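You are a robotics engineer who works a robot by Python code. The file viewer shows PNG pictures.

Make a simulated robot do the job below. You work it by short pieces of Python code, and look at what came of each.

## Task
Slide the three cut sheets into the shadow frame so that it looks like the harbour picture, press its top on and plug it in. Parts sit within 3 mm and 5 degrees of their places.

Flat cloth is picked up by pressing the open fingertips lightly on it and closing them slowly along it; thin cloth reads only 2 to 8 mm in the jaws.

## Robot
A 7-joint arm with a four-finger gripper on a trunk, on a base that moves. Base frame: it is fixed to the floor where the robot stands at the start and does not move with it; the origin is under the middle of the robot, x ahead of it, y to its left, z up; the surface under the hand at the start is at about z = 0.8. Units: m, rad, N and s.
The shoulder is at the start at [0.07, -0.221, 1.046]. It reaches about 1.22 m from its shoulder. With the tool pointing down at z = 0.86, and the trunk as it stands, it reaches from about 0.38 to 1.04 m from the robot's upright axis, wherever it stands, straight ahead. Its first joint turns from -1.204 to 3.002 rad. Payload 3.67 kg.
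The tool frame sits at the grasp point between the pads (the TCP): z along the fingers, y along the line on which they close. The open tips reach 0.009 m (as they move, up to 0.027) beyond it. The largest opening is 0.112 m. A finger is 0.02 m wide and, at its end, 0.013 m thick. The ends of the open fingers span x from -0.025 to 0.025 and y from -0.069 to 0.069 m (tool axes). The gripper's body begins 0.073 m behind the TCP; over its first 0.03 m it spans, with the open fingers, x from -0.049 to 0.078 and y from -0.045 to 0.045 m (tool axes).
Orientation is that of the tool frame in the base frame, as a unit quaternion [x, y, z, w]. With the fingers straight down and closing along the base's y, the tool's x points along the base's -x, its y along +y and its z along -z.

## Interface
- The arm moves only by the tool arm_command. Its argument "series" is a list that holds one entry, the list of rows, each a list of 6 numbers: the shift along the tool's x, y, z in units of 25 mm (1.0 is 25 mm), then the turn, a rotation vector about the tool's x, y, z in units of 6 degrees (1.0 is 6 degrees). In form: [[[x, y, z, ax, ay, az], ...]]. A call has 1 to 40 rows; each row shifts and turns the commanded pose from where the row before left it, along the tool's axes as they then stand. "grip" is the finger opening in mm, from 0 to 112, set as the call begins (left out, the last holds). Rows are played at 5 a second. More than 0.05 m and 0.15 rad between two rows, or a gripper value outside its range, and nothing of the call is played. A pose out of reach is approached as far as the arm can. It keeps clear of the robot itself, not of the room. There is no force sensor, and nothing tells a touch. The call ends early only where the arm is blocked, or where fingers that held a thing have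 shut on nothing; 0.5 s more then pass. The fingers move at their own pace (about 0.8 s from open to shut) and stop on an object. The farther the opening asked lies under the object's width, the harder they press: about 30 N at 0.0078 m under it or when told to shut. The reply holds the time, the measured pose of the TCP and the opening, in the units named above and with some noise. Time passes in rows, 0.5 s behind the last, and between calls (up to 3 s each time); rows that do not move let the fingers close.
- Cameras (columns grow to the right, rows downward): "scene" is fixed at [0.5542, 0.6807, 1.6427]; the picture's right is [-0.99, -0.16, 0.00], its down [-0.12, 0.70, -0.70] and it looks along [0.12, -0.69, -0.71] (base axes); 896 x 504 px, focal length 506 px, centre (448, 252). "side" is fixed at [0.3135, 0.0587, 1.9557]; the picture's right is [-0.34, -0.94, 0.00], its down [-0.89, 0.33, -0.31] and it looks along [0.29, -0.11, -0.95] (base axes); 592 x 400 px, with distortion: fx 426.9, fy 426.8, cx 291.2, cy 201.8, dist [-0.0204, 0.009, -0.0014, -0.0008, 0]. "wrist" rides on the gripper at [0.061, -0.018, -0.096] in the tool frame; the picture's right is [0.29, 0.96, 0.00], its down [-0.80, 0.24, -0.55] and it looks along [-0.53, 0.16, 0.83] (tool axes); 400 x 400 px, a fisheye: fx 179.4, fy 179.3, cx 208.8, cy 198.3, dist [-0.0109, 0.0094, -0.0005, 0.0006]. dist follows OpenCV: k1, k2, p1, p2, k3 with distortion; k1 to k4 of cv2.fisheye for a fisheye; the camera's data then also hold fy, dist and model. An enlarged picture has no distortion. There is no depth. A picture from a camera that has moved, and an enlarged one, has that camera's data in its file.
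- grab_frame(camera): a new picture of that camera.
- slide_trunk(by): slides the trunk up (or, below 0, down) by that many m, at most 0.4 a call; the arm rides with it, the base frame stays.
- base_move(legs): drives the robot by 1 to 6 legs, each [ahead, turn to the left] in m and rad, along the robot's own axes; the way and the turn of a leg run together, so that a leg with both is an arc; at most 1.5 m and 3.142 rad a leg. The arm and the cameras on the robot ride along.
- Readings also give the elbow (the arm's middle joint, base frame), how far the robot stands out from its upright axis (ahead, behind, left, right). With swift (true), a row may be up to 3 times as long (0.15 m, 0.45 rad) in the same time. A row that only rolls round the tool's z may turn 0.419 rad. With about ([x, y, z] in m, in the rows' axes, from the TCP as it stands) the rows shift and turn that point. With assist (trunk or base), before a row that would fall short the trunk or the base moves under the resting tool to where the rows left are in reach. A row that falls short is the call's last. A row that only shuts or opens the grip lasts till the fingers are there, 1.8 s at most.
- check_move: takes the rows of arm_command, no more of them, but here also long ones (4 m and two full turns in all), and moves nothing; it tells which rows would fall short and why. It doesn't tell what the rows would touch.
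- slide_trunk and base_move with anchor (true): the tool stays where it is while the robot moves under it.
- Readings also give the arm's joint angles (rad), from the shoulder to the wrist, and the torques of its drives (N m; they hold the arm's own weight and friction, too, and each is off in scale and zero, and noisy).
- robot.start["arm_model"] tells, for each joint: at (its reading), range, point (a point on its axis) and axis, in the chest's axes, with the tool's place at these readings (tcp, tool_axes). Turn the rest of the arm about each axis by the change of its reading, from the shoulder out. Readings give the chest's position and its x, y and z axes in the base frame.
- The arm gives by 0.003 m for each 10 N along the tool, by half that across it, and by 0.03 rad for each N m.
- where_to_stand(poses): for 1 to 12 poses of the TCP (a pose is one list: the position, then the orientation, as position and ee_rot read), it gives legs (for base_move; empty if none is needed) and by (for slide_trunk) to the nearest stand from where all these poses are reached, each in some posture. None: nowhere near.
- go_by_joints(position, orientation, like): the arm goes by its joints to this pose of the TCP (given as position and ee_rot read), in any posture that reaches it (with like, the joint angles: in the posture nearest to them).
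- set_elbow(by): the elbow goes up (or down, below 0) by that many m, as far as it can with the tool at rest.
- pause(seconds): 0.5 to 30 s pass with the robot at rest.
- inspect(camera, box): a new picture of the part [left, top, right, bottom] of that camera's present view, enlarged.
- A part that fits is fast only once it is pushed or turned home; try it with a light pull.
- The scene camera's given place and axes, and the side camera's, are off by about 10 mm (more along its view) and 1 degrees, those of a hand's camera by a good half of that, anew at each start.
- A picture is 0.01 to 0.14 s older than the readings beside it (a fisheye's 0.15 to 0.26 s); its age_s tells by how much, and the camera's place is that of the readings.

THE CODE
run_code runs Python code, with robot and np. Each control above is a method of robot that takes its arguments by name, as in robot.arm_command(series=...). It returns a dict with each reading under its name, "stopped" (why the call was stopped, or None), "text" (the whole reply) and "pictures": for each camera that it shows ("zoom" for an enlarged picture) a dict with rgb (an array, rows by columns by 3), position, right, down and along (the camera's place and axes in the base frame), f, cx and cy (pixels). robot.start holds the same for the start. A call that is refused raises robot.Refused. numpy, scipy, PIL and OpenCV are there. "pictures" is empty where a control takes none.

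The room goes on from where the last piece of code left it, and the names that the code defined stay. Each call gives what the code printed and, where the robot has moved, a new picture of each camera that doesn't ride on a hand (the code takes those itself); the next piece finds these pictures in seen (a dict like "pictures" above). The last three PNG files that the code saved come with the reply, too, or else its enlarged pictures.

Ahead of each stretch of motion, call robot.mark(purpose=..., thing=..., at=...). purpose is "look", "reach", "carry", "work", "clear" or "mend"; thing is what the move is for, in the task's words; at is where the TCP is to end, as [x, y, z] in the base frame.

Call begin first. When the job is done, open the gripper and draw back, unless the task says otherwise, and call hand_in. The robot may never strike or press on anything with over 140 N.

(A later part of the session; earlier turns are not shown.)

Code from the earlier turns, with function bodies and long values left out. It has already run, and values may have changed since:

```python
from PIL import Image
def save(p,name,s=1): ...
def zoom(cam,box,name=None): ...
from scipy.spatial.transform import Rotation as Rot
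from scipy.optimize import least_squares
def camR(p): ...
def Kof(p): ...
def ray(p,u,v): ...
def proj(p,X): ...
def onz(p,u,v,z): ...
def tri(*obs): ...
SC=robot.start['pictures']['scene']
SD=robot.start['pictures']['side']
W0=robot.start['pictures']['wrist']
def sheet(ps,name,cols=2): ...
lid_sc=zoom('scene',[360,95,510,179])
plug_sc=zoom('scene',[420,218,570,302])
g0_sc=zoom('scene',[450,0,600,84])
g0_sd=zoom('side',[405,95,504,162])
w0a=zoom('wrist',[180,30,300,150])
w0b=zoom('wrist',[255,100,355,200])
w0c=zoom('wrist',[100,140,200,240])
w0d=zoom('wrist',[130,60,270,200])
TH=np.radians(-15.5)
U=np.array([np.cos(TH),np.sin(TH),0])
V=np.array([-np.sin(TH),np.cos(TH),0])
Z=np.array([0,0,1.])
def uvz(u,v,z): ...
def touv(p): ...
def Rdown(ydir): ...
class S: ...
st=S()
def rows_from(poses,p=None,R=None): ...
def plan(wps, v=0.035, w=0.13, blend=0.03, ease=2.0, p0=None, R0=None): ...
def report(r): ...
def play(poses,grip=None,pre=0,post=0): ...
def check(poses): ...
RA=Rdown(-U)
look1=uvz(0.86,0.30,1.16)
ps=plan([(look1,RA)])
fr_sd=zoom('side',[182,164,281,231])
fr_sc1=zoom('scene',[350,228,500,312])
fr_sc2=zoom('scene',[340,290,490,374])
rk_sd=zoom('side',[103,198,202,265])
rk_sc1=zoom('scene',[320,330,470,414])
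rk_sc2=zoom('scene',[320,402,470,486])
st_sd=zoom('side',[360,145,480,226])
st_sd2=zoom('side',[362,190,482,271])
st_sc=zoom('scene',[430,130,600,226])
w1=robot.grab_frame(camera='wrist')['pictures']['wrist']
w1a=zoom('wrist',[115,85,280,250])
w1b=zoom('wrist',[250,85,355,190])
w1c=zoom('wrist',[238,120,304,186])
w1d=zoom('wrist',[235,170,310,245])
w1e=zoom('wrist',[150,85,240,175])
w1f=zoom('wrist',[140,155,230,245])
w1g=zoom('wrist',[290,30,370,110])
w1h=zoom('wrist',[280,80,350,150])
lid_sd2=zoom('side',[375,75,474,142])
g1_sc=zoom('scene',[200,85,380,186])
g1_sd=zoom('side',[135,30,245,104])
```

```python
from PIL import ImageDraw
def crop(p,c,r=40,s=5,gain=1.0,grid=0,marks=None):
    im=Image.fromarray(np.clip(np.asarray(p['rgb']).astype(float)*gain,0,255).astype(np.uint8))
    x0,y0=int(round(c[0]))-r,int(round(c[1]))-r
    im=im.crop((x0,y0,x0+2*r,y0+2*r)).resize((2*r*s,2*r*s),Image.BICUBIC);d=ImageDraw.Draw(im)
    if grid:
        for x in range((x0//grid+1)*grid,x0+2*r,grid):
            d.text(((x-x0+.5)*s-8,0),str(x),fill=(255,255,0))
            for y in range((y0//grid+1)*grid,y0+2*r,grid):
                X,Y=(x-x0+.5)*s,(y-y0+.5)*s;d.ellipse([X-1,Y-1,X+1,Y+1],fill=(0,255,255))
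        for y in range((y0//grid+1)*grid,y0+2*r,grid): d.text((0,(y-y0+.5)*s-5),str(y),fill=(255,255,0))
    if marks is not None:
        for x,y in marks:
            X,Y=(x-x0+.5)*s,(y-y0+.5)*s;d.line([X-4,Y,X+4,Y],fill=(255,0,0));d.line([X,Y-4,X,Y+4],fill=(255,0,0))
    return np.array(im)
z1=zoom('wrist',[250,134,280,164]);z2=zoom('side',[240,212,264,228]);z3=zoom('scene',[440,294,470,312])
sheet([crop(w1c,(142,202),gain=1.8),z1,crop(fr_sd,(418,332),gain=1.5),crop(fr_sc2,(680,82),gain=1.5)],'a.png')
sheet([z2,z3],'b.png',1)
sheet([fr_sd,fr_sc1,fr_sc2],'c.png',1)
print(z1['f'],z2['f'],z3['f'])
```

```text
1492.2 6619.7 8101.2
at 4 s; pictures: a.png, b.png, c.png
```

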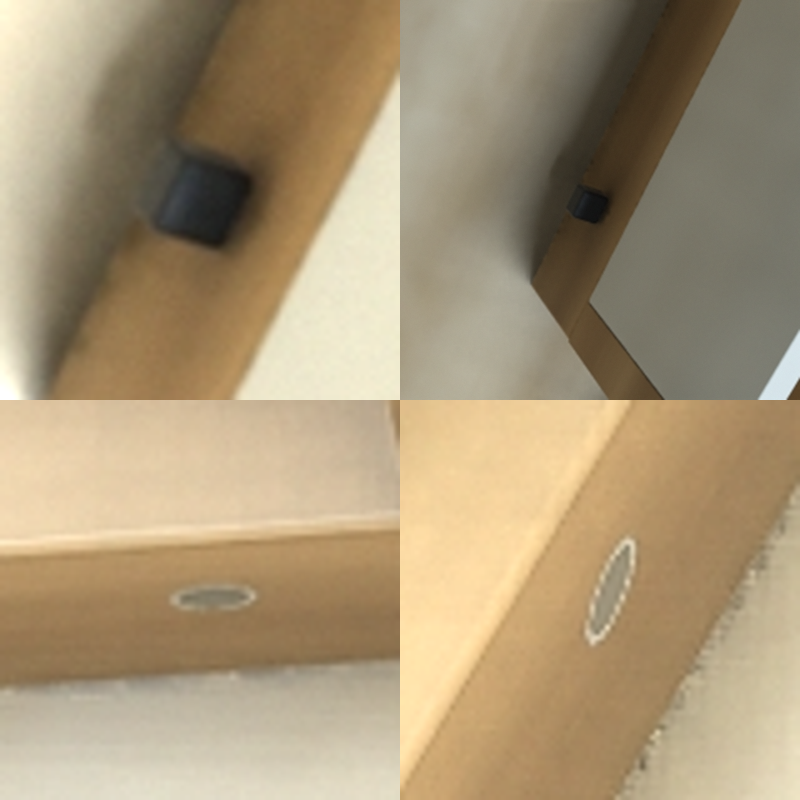

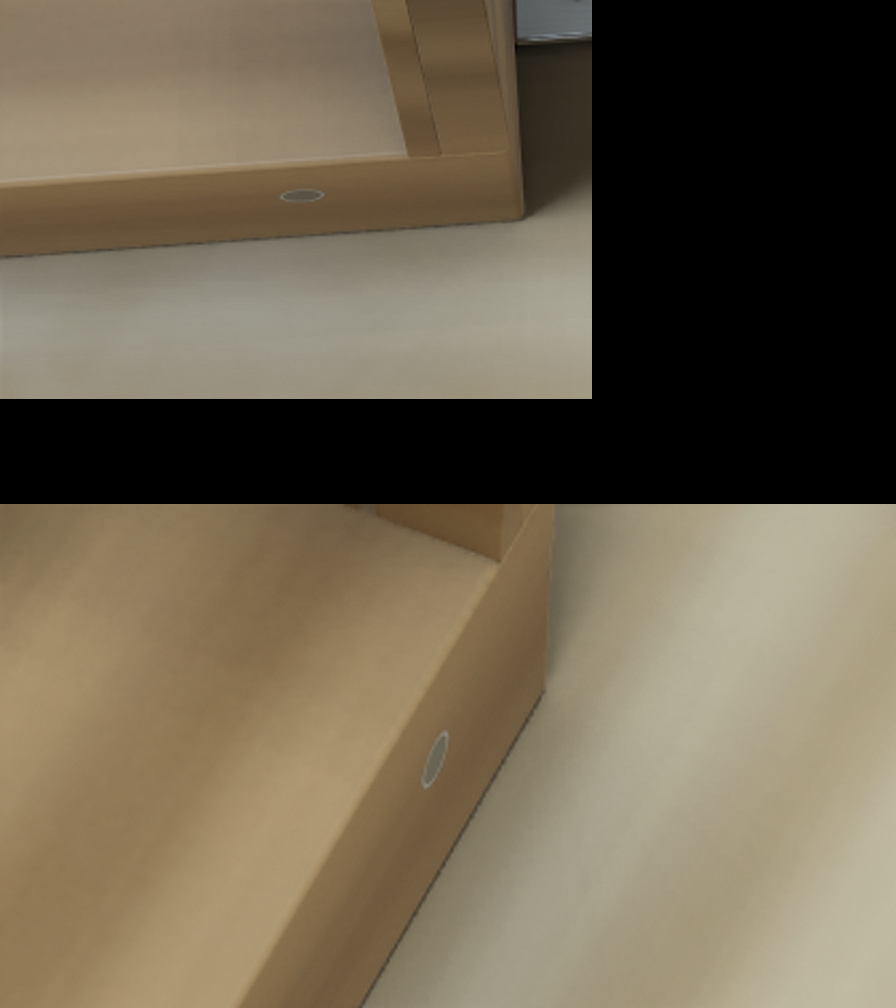

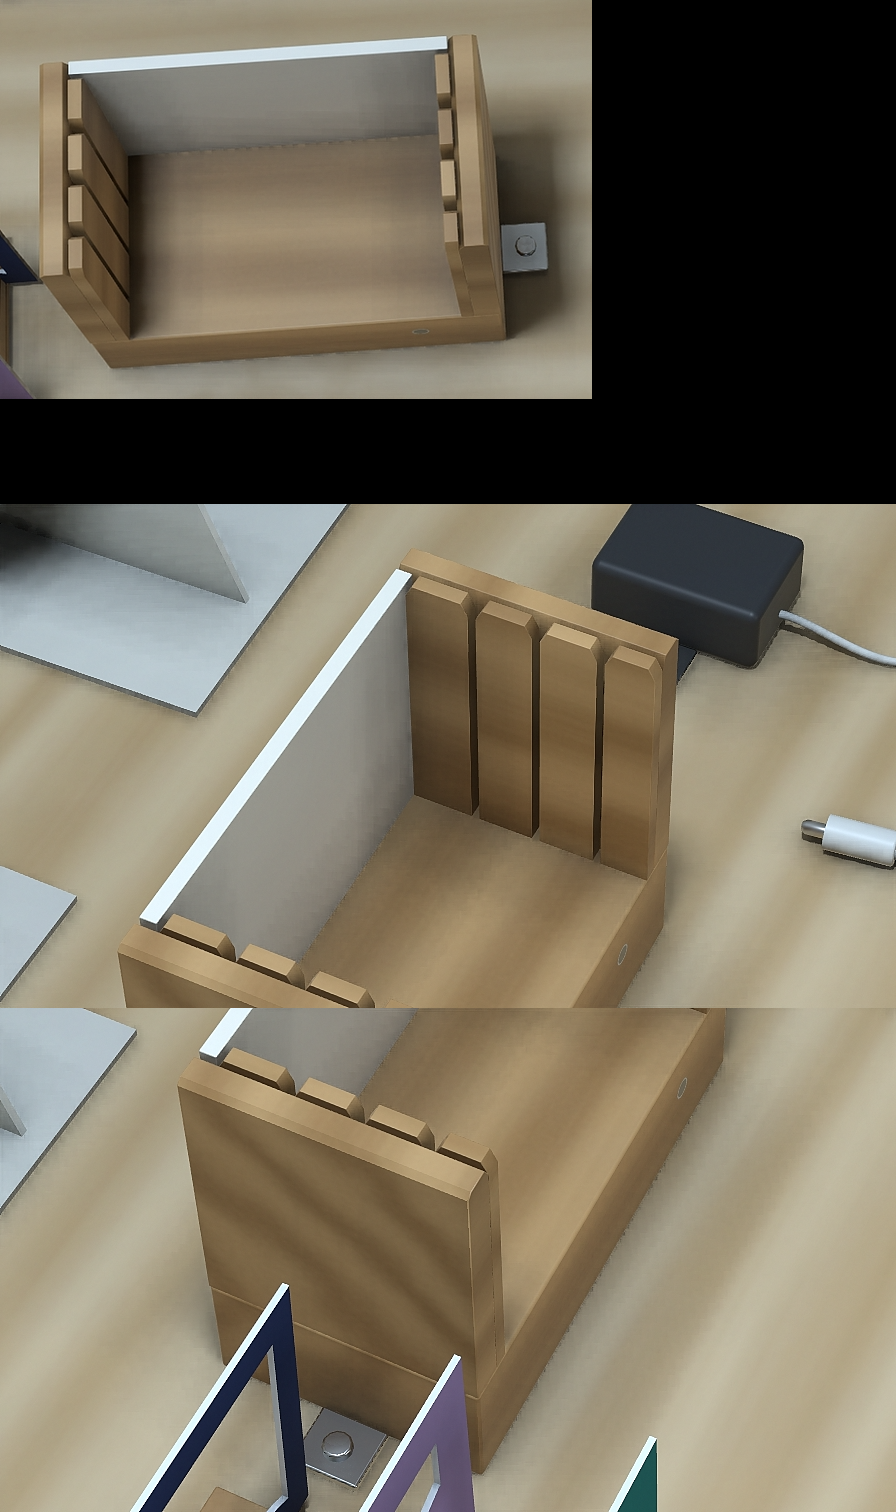

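```python
r1=st.r
for p,r in((W0,robot.start),(w1,r1),(w1b,r1),(z1,r1)):
    R=Rot.from_quat(r['ee_rot']).as_matrix();print(p['position'],R.T@(p['position']-r['position']),(R.T@camR(p)).T.ravel())
print(r1['text'])
def big(p,s=2,grid=20,gain=1.0):
    h,w=p['rgb'].shape[:2];r=max(h,w)//2
    return crop(p,(r,r),r,s,gain,grid)[:h*s,:w*s]
sheet([big(w1b),big(w1d),big(w1g),big(w1c)],'a.png')
sheet([big(w0a),big(w0b),big(w0c),big(w0d)],'b.png')
sheet([rk_sd,rk_sc1,st_sd,rk_sc2,st_sd2,st_sc],'c.png')
```

```text
[ 0.5085 -0.4236  1.2624] [ 0.0601 -0.0165 -0.0962] [ 0.2887  0.9574 -0.0007 -0.7973  0.24   -0.5539 -0.5301  0.1604  0.8326]
[ 0.9113 -0.0029  1.2578] [ 0.0596 -0.0188 -0.0957] [ 0.2894  0.9572  0.0006 -0.7953  0.2408 -0.5563 -0.5326  0.1605  0.831 ]
[ 0.9113 -0.0029  1.2578] [ 0.0596 -0.0188 -0.0957] [ 0.2894  0.9572  0.0006 -0.7953  0.2408 -0.5563 -0.5326  0.1605  0.831 ]
[ 0.9113 -0.0029  1.2578] [ 0.0596 -0.0188 -0.0957] [ 0.2894  0.9572  0.0006 -0.7953  0.2408 -0.5563 -0.5326  0.1605  0.831 ]
time_s: 4.3
position: [0.9087, 0.0589, 1.1617]
ee_rot: [-0.606, 0.795, -0.002, -0.003]
finger_gap: 0.112
joint angles: [2.36, -0.26, 0.162, 0.82, 0.063, -1.511, -1.007]
joint torques: [51.23, 13.68, -0.24, -19.89, -0.17, -0.09, 0.01]
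elbow: [0.4488, -0.0814, 1.3752]
joints allow a turn about the tool's z of: [0.349, -2.269]
trunk travel left (down, up): [-0.494, 0.346]
robot x, y, heading: [-0.0024, -0.0029, -0.0]
stands out: [0.989, 0.28, 0.3, 0.304]
chest position: [-0.0001, 0.0004, 1.0468]
chest axes: [[1.0, -0.0001, 0.0], [0.0001, 1.0, 0.0002], [0.0, -0.0002, 1.0]]
at 4 s; pictures: a.png, b.png, c.png
```

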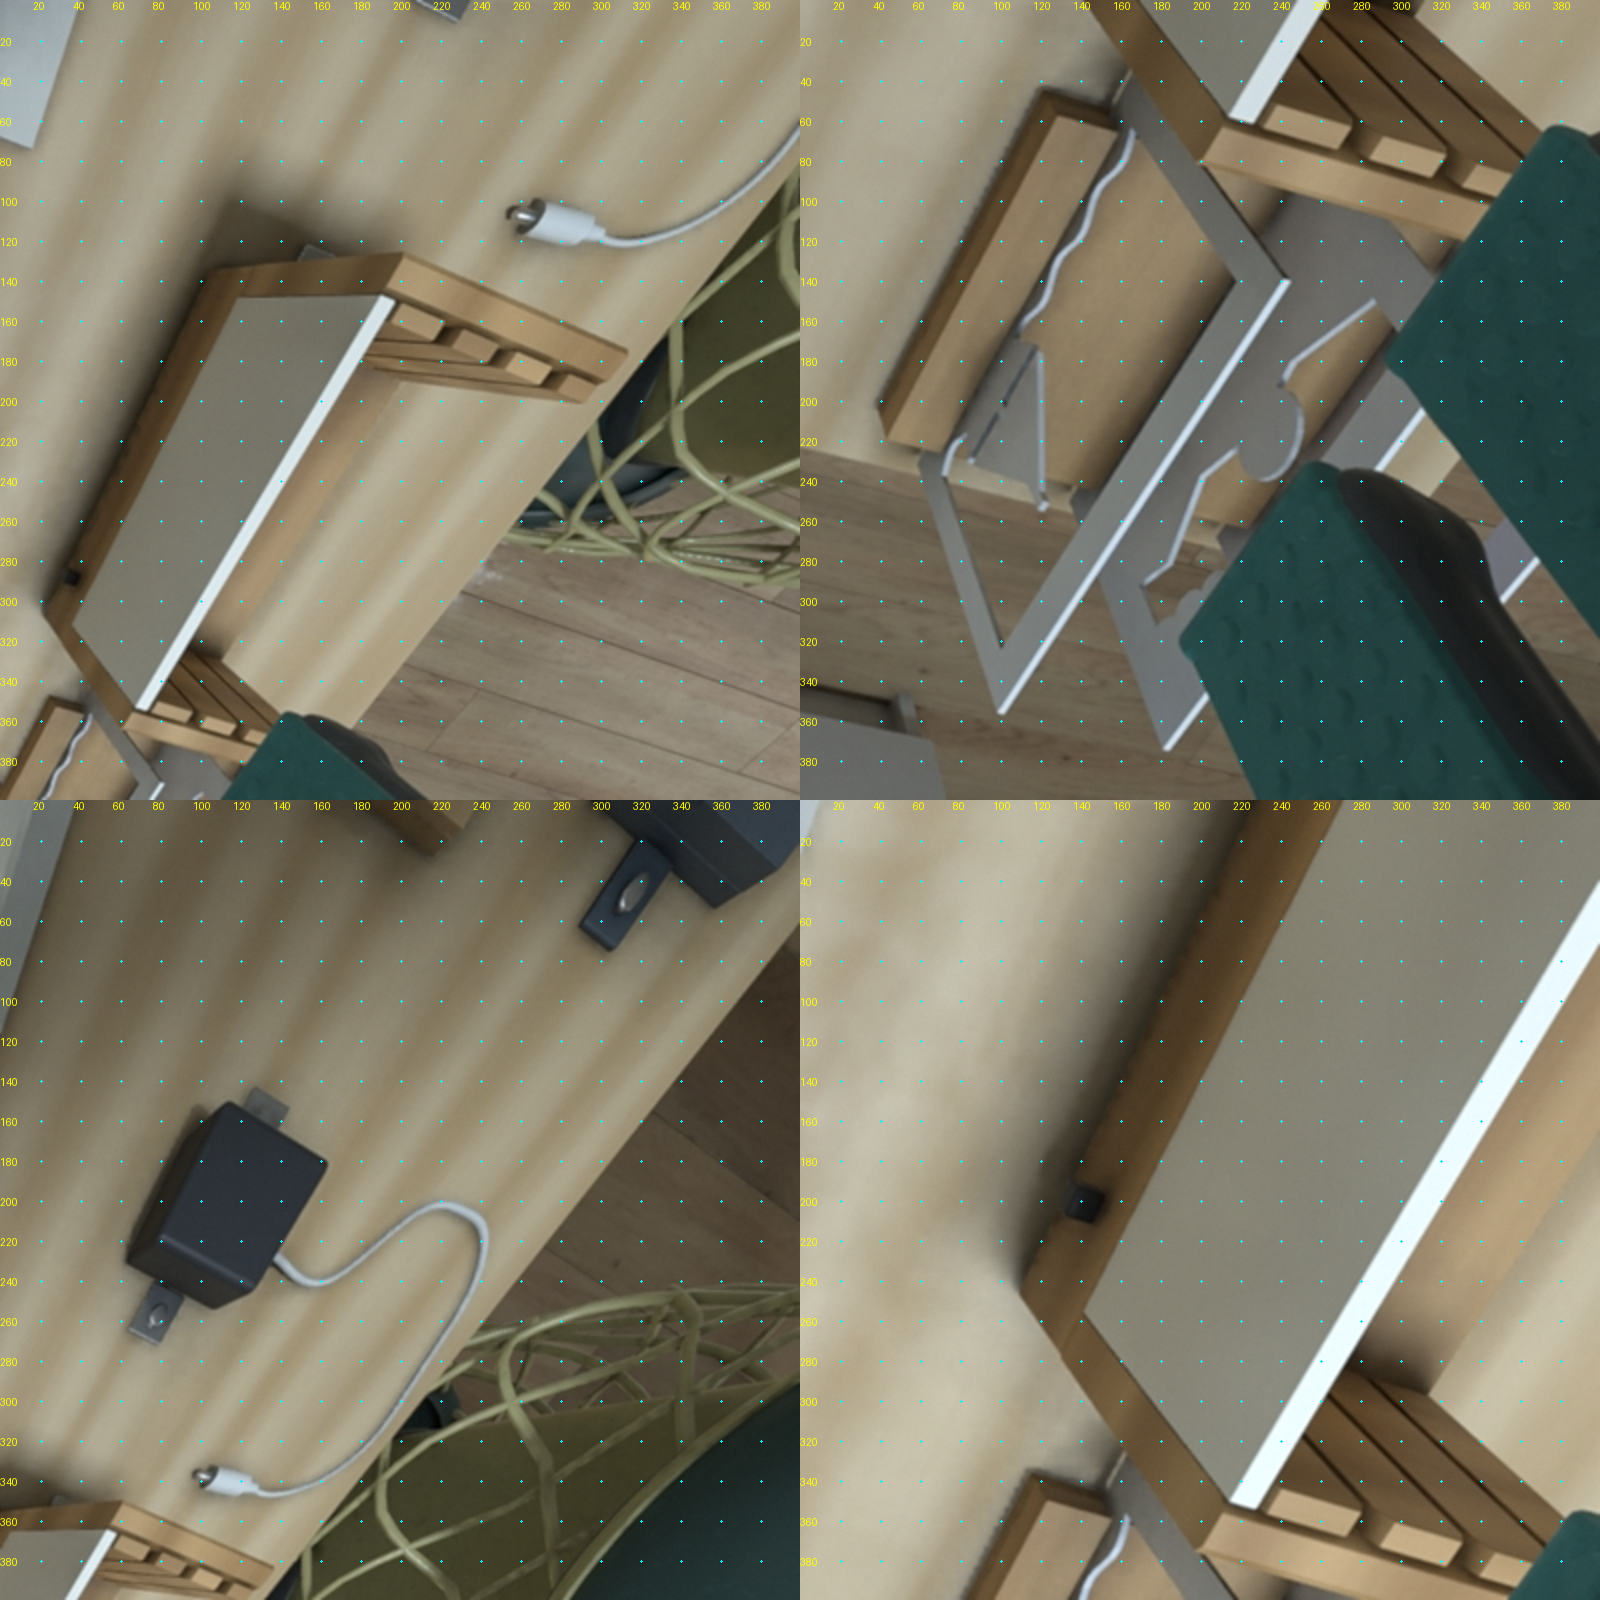

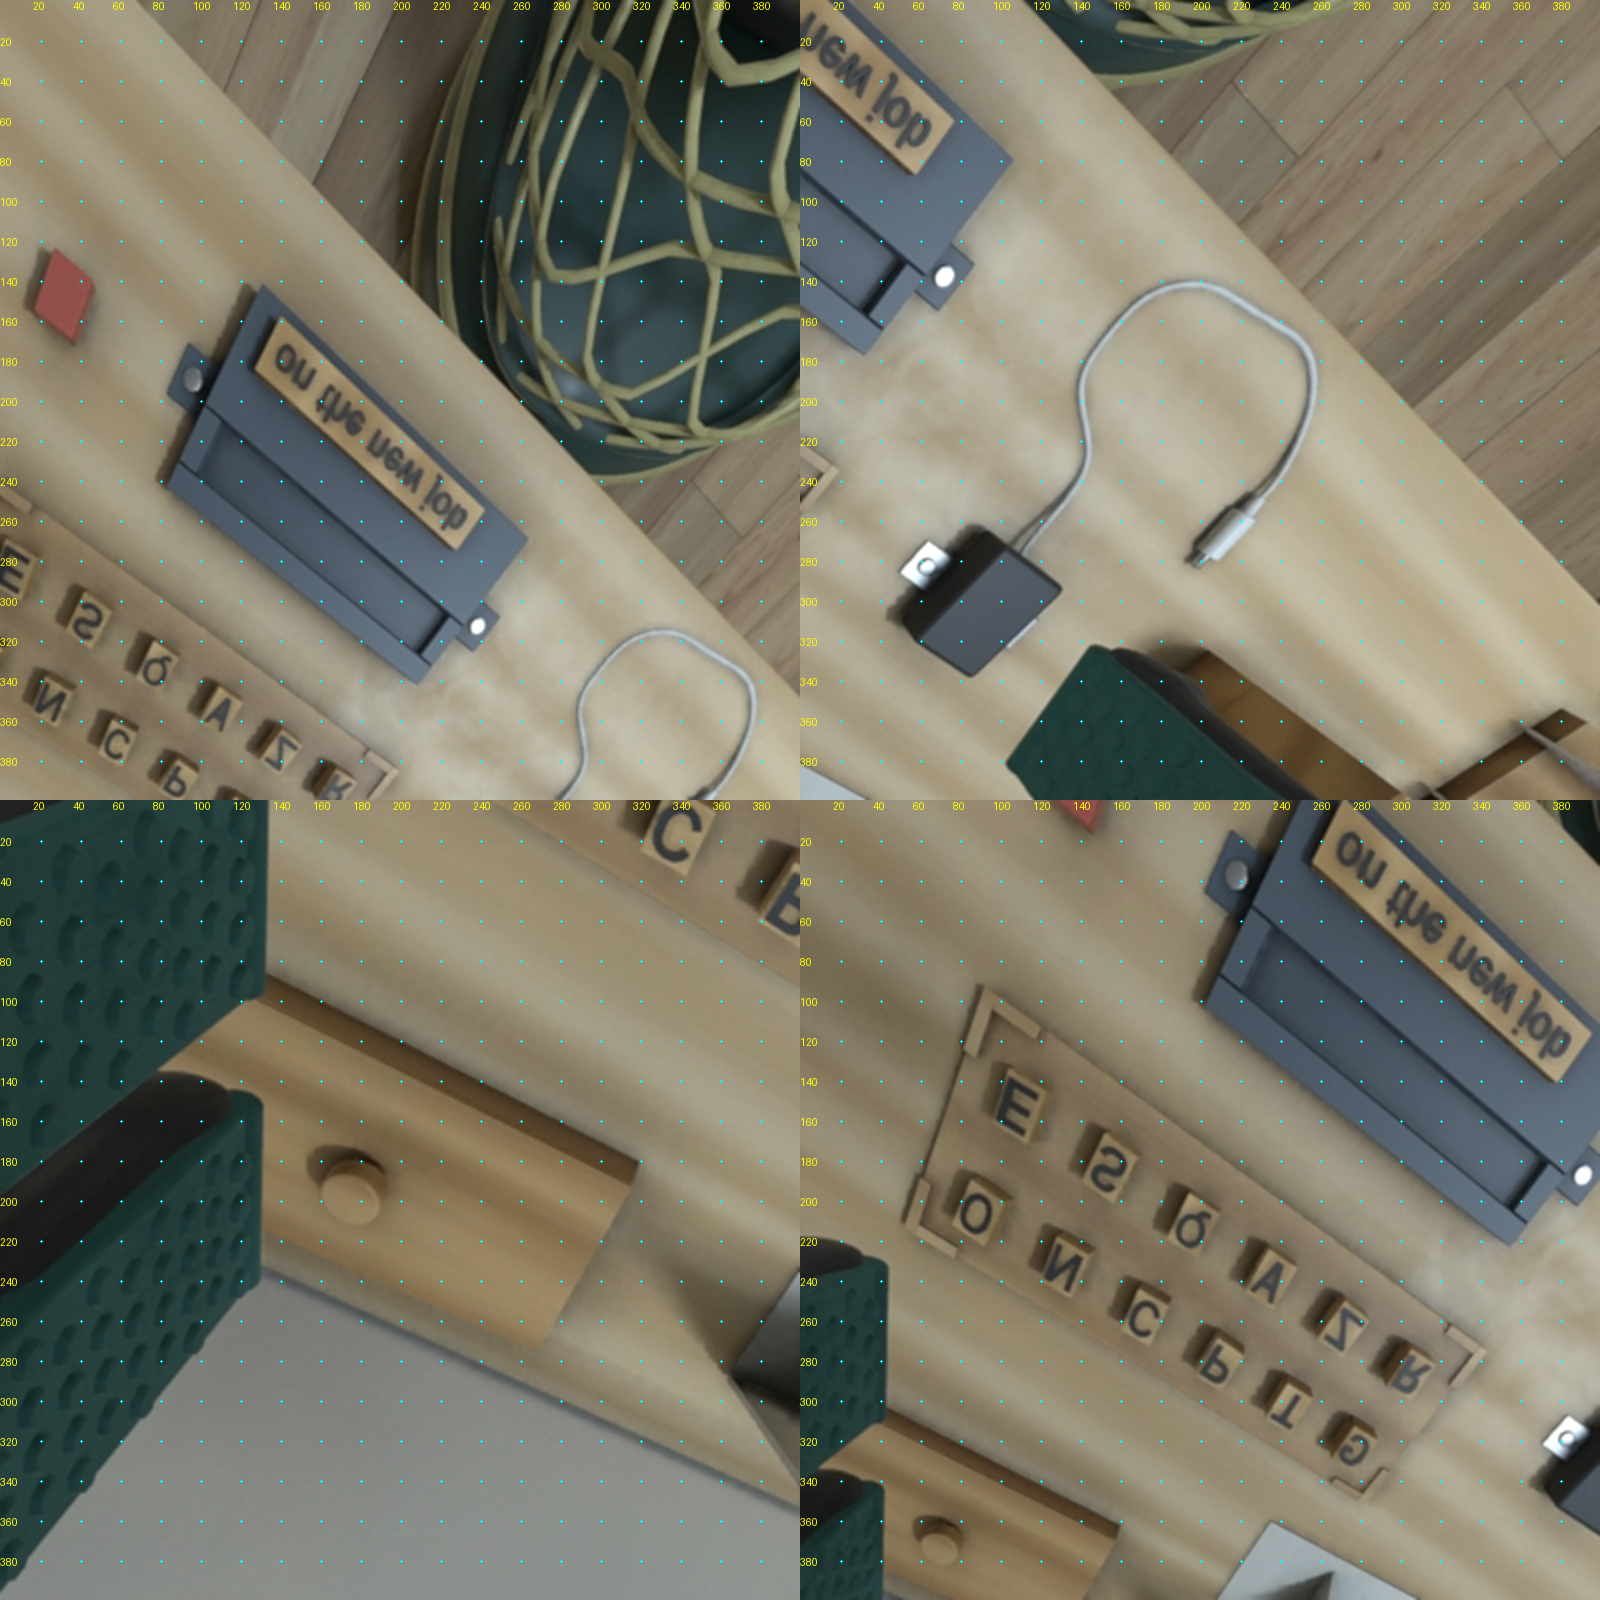

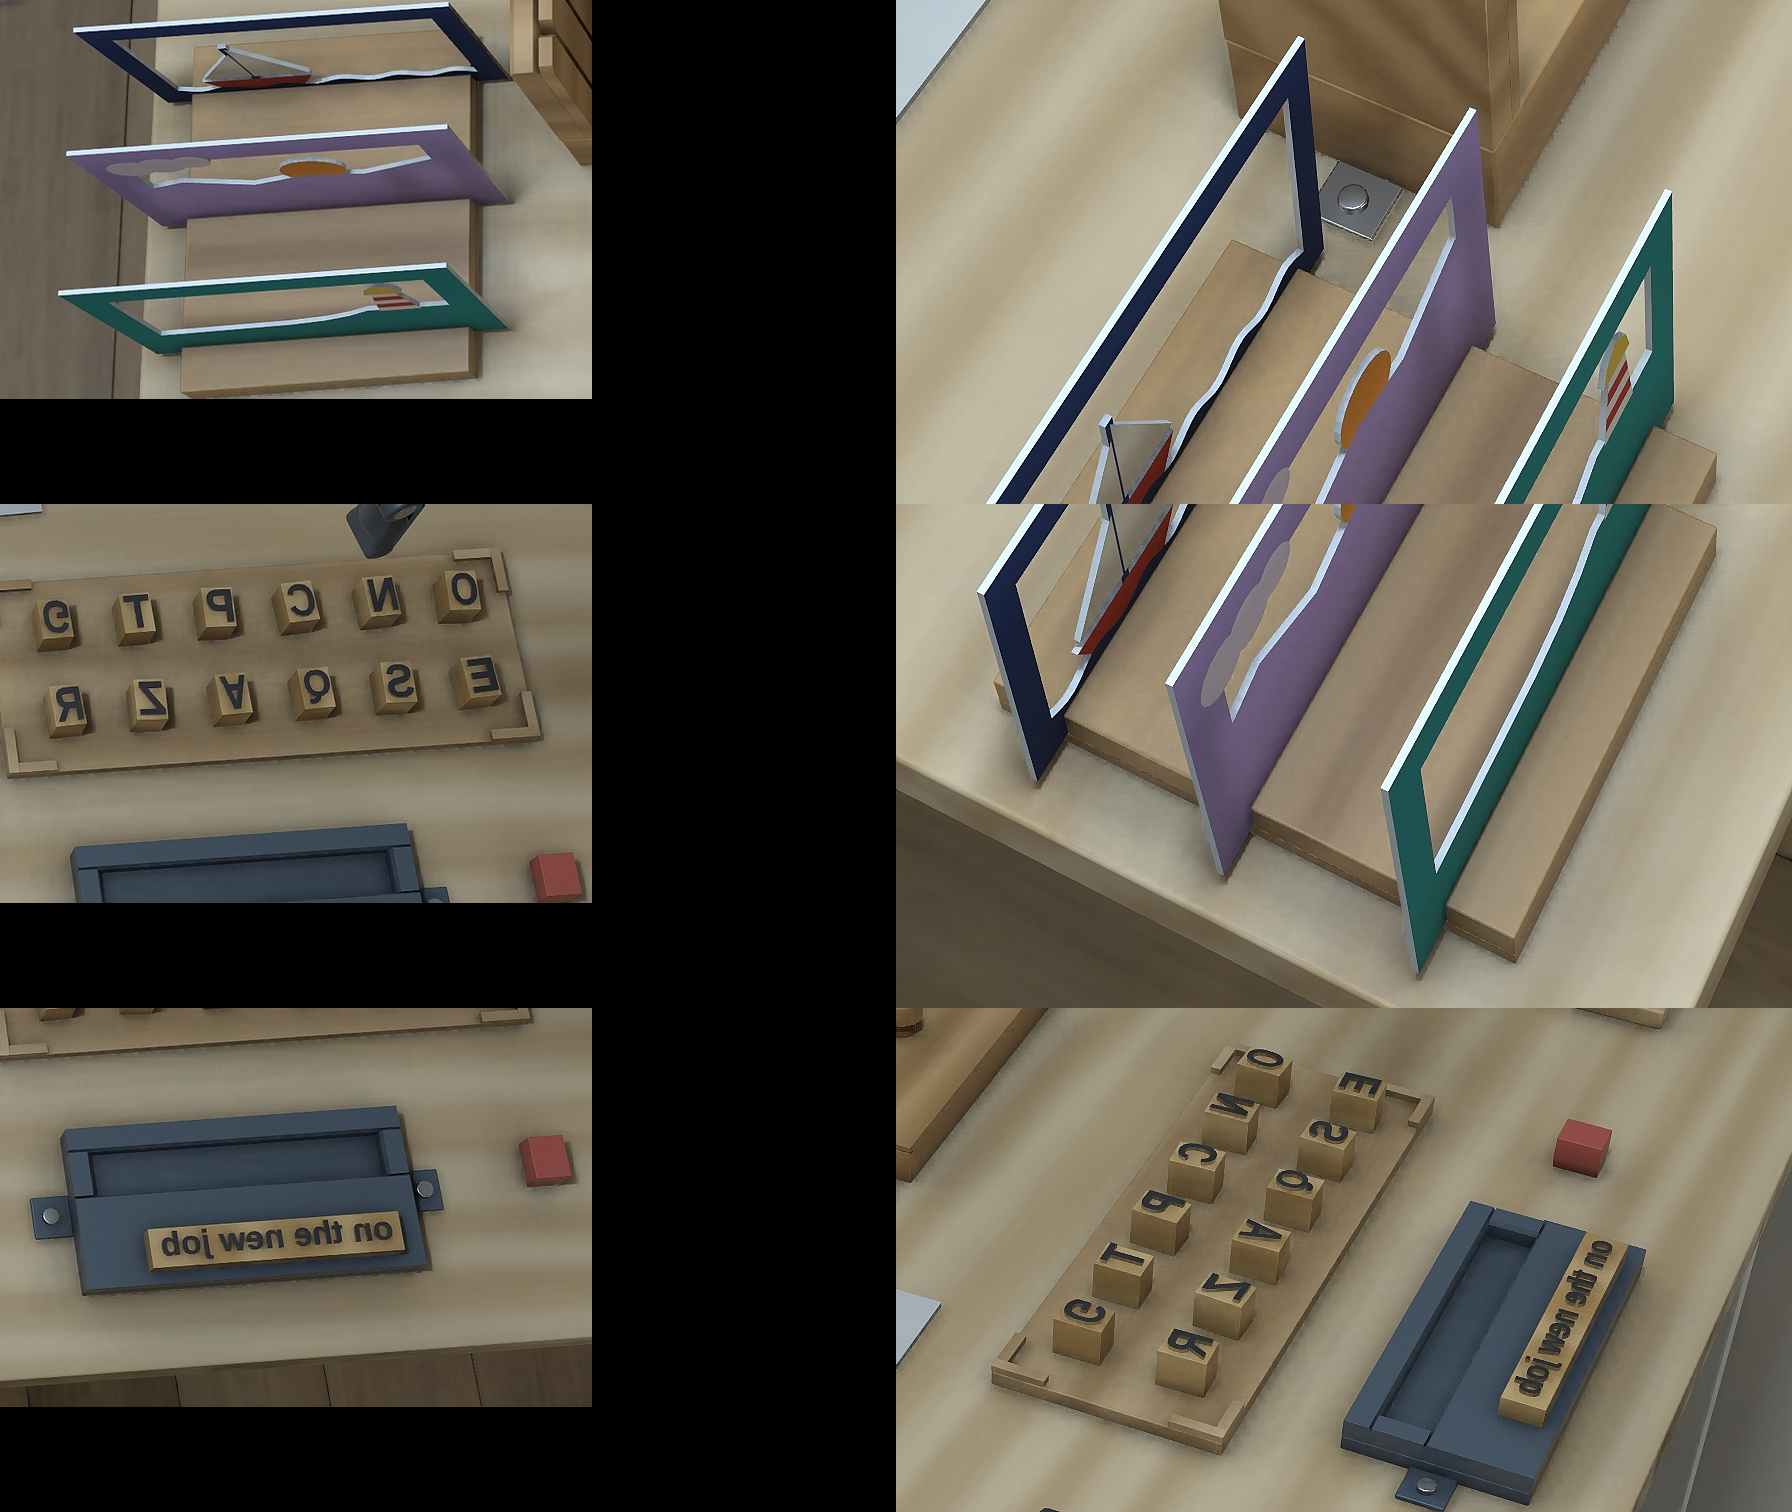

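```python
MP=np.array([0.0605,-0.0177,-0.096]);MR=np.array([[0.2887,0.9574,0],[-0.7965,0.2402,-0.5549],[-0.5313,0.1602,0.8319]]).T
_u,_s,_v=np.linalg.svd(MR);MR=_u@_v
stations={}
def add_station(name,r,w):
    Rc=camR(w)@MR.T;pc=np.array(w['position'])-Rc@MP
    stations[name]=dict(pr=np.array(r['position']),Rr=Rot.from_quat(r['ee_rot']).as_matrix(),pc=pc,Rc=Rc,key=tuple(np.round(w['position'],4)))
add_station('s0',robot.start,W0);add_station('s1',r1,w1)
def which(p):
    k=tuple(np.round(p['position'],4))
    if np.allclose(k,SC['position']):return 'scene'
    if np.allclose(k,SD['position']):return 'side'
    return min(stations,key=lambda n:np.linalg.norm(np.array(stations[n]['key'])-k))
OBS={
'PL':[(fr_sd,69,68),(fr_sc1,149,415.5),(fr_sc2,209,45),(w1b,71,353.5),(w1c,221,352),(w1d,220,59.5)],
'PR':[(fr_sd,447,42.5),(fr_sc1,404.5,67.5),(w1b,193,148)],
'NL':[(rk_sd,74,30),(rk_sc2,85,90),(w1d,100.5,355.5)],'NR':[(rk_sd,448,4.5),(rk_sc1,405,38),(w1d,242.5,139.5)],
'VL':[(rk_sd,67,153.5),(rk_sc2,274,180),(w1d,183,373.5)],'VR':[(rk_sd,447,126.5),(rk_sc1,576.5,109.5)],
'TL':[(rk_sd,59,293),(rk_sc2,490,285)],'TR':[(rk_sd,446,265),(rk_sc1,772.5,191)],
'scrL':[(st_sd2,51,208),(st_sc,531,478),(plug_sc,661,18),(w0a,238.5,312.5),(w0b,72,137.5),(w1g,316,45)],
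'scrR':[(st_sd2,425,181),(w0a,96,189),(w0d,218.5,37)],
'O':[(st_sd,464,85),(st_sc,369,50),(w0d,88,206.5)],
'knob':[(lid_sc,422,197),(lid_sd2,305,160),(w0c,175,198)],
'lidNL':[(lid_sc,433,369),(lid_sd2,122,289),(w0c,315,191)],
'red':[(st_sd2,548,149),(st_sc,688,127),(w0a,31,147)],
'FRb':[(fr_sd,505,339),(fr_sc1,664,424),(w0b,204,325)],
}
# gripper screws: (picture, station, sx, sy, level, u, v)
GOBS=[(g0_sc,'s0',-1,1,0,410,54),(g0_sc,'s0',1,1,0,526,63),(g0_sd,'s0',-1,1,0,290,91),(g0_sd,'s0',1,1,0,345,192),(g0_sd,'s0',-1,1,1,341,18),(g0_sd,'s0',1,1,1,401,124),
(g1_sc,'s1',-1,1,0,468,175),(g1_sc,'s1',1,1,0,547,112),(g1_sc,'s1',-1,1,1,436,40),(g1_sd,'s1',-1,1,0,223,164),(g1_sd,'s1',1,1,0,328,157),(g1_sd,'s1',-1,1,1,192,87)]
LEVEL=[('PL','PR'),('NL','NR'),('VL','VR'),('TL','TR'),('NL','TL'),('NL','VL')]
EXTRA=[]
def ex(v): return Rot.from_rotvec(v).as_matrix()
def lg(M): return Rot.from_matrix(M).as_rotvec()
def unpack(x):
    c={};c['scene']=(SC['position']+x[0:3],ex(x[3:6])@camR(SC));c['side']=(SD['position']+x[6:9],ex(x[9:12])@camR(SD))
    c['mount']=(MP+x[12:15],ex(x[15:18])@MR);c['scr']=x[18:22];i=22;c['hand']={}
    for n,s in stations.items():
        p=s['pc']+x[i:i+3];R=ex(x[i+3:i+6])@s['Rc'];c['hand'][n]=(p,R);c[n]=(p+R@c['mount'][0],R@c['mount'][1]);i+=6
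    c['pts']={n:x[i+3*k:i+3*k+3] for k,n in enumerate(OBS)};return c
def pj(p,pose,X):
    c=(np.array(X)-pose[0])@pose[1];return c[...,:2]/c[...,2:]*p['f']+[p['cx'],p['cy']]
def BA(verbose=True):
    global CAL
    wh={id(o[0]):which(o[0]) for l in OBS.values() for o in l};wh.update({id(o[0]):which(o[0]) for o in GOBS})
    def res(x,v=False):
        c=unpack(x);r=[x[0:3]/.01,x[3:6]/.015,x[6:9]/.01,x[9:12]/.015,x[12:15]/.005,x[15:18]/.009];i=22
        for n,s in stations.items():
            p,R=c['hand'][n];r+=[x[i:i+3]/.0005,x[i+3:i+6]/.002,(p-s['pr'])/.0008,lg(R@s['Rr'].T)/.003];i+=6
        for n,l in OBS.items():
            e=[pj(p,c[wh[id(p)]],c['pts'][n])-[a,b] for p,a,b in l];r+=e
            if v: print(n,touv(c['pts'][n]),np.round(np.concatenate(e),1))
        for p,s,sx,sy,lv,a,b in GOBS:
            hp,hR=c['hand'][s];k=c['scr'];e=pj(p,c[wh[id(p)]],hp+hR@[sx*k[0],sy*k[1],k[2+lv]])-[a,b];r.append(e)
            if v: print(np.round(e,1),end='')
        r.append([(c['pts'][a][2]-c['pts'][b][2])/.0003 for a,b in LEVEL])
        for f in EXTRA: r.append(f(c))
        return np.concatenate(r)
    x0=np.r_[np.zeros(18),0.022,0.03,-0.08,-0.12,np.zeros(6*len(stations)),np.concatenate([tri(*l)[0] for l in OBS.values()])]
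    s=least_squares(res,x0,loss='soft_l1',f_scale=1.5,x_scale=0.01);CAL=unpack(s.x);res(s.x,verbose)
    sd=np.sqrt(np.diag(np.linalg.inv(s.jac.T@s.jac)))
    print('\ncost',s.cost,'\ncams',s.x[:18].reshape(3,6),'\nsd',sd[:18].reshape(3,6),'\nscr',s.x[18:22],'\nst',s.x[22:22+6*len(stations)].reshape(-1,6),'\nsd PL',sd[22+6*len(stations):][:3])
BA()
def fix(p):
    q=dict(p);k=np.array(p['position'])
    if np.allclose(k,SC['position'],atol=1e-4): o,R=CAL['scene']
    elif np.allclose(k,SD['position'],atol=1e-4): o,R=CAL['side']
    else:
        n=which(p)
        if np.allclose(stations[n]['key'],k,atol=1e-4) and n in CAL: o,R=CAL[n]
        else:
            Rc=camR(p)@MR.T;pc=k-Rc@MP;o=pc+Rc@CAL['mount'][0];R=Rc@CAL['mount'][1]
    q['position']=o;q['right'],q['down'],q['along']=R.T;return q
def T(*obs):
    X,e=tri(*[(fix(p),a,b) for p,a,b in obs]);return touv(X),e
```

```text
PL [0.6979 0.3519 0.9606] [-0.3  0.1  0.2  0.2 -0.1  0.3 -0.7  0.3  0.  -0.5  0.2 -0.5]
PR [0.6969 0.1926 0.9604] [-0.4 -0.5  0.3 -0.6  0.3  0.7]
NL [0.6503 0.5554 0.9337] [-0.5  0.3  0.2 -0.4 -0.5  0.2]
NR [0.6492 0.397  0.9337] [-0.1 -0.6  0.2  0.2  0.2 -0. ]
VL [0.5959 0.5555 0.9338] [ 0.3  0.  -0.   0.1 -0.1  0.2]
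VR [0.5948 0.3973 0.9338] [-0.  -0.3  0.2  0.1]
TL [0.5362 0.556  0.9338] [ 0.4  0.4 -0.3  0.1]
TR [0.5352 0.3977 0.9338] [ 0.1 -0.1  0.   0.1]
scrL [ 0.5489 -0.1066  0.8177] [-0.2 -0.3 -0.4 -0.6  0.5  0.7 -0.3 -0.1 -0.4 -0.   0.5  0.3]
scrR [ 0.5468 -0.3189  0.8186] [-0.2 -0.1  0.3  0.  -0.4 -0.3]
O [ 0.7278 -0.3635  0.8424] [-0.2 -0.5  0.3  0.2 -0.1 -0.2]
knob [ 0.92   -0.3137  0.8553] [-0.6 -0.3  0.2  0.9 -0.1  0.3]
lidNL [ 0.8676 -0.2186  0.834 ] [-0.   0.5  1.  -0.1  0.7  0.9]
red [ 0.5568 -0.3867  0.8308] [ 0.3 -0.5  0.5  0.3  0.3  0.4]
FRb [0.6058 0.1814 0.8133] [-0.2  1.2 -0.8 -0.6 -0.1 -1.1]
[0. 0.][-0.3 -0.2][-0.6 -0. ][0.5 0.3][0.1 0.1][-0.  -0.1][0.4 0.3][-0.  -0.2][-0.3 -0.2][ 0.4 -0.1][-0.1 -0.6][-0.1  0.5]
cost 15.652971738909034 
cams [[ 0.0079 -0.0066  0.0037  0.0139  0.0153 -0.0019]
 [-0.0025  0.0045  0.0014 -0.0044 -0.0008 -0.0014]
 [-0.0069  0.0036  0.0013  0.002  -0.0055  0.0055]] 
sd [[0.0029 0.0044 0.0046 0.0015 0.0019 0.0027]
 [0.002  0.0022 0.0057 0.002  0.0019 0.0028]
 [0.001  0.0037 0.0044 0.0032 0.0022 0.0031]] 
scr [ 0.0188  0.044  -0.0967 -0.1385] 
st [[-0.     -0.0004 -0.     -0.0006 -0.0015  0.0012]
 [-0.0004 -0.0001  0.     -0.001   0.0007 -0.0022]] 
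sd PL [0.0027 0.0008 0.0055]
at 4 s; pictures: none, as the robot has not moved
```

```python
wfa=zoom('wrist',[30,130,80,180]);wfb=zoom('wrist',[335,290,380,335]);wfc=zoom('wrist',[70,118,160,208]);wfd=zoom('wrist',[262,172,337,247])
sheet([big(wfa),big(wfb),big(wfc),big(wfd)],'a.png')
hp,hR=CAL['hand']['s1']
tips=np.array([[x,y,0.009] for y in(-.056,.056) for x in(-.025,-.005,.005,.025)])
m=proj(fix(g1_sc),hp+tips@hR.T)
sheet([crop(g1_sc,(275,300),100,4,1.5,20,m),crop(g1_sc,(615,385),100,4,1.5,20,m)],'b.png')
print(m)
for p in(wfc,wfd):print(proj(fix(p),hp+tips@hR.T))
```

```text
[[270.9888 398.9158]
 [311.2222 365.4394]
 [330.8837 349.0799]
 [369.3299 317.0905]
 [559.944  493.3484]
 [597.212  457.0465]
 [615.4077 439.3225]
 [650.9562 404.6955]]
[[285.0554 316.4019]
 [285.931  242.8825]
 [286.4355 200.5176]
 [287.6159 101.4062]
 [701.4935 414.2267]
 [737.0679 358.8646]
 [757.1831 327.5605]
 [803.1825 255.9745]]
[[-549.3285  115.0827]
 [-548.1459   15.7829]
 [-547.4644  -41.4377]
 [-545.8701 -175.3038]
 [  13.1387  247.2111]
 [  61.1877  172.4355]
 [  88.3567  130.1543]
 [ 150.4863   33.4658]]
at 4 s; pictures: a.png, b.png
```

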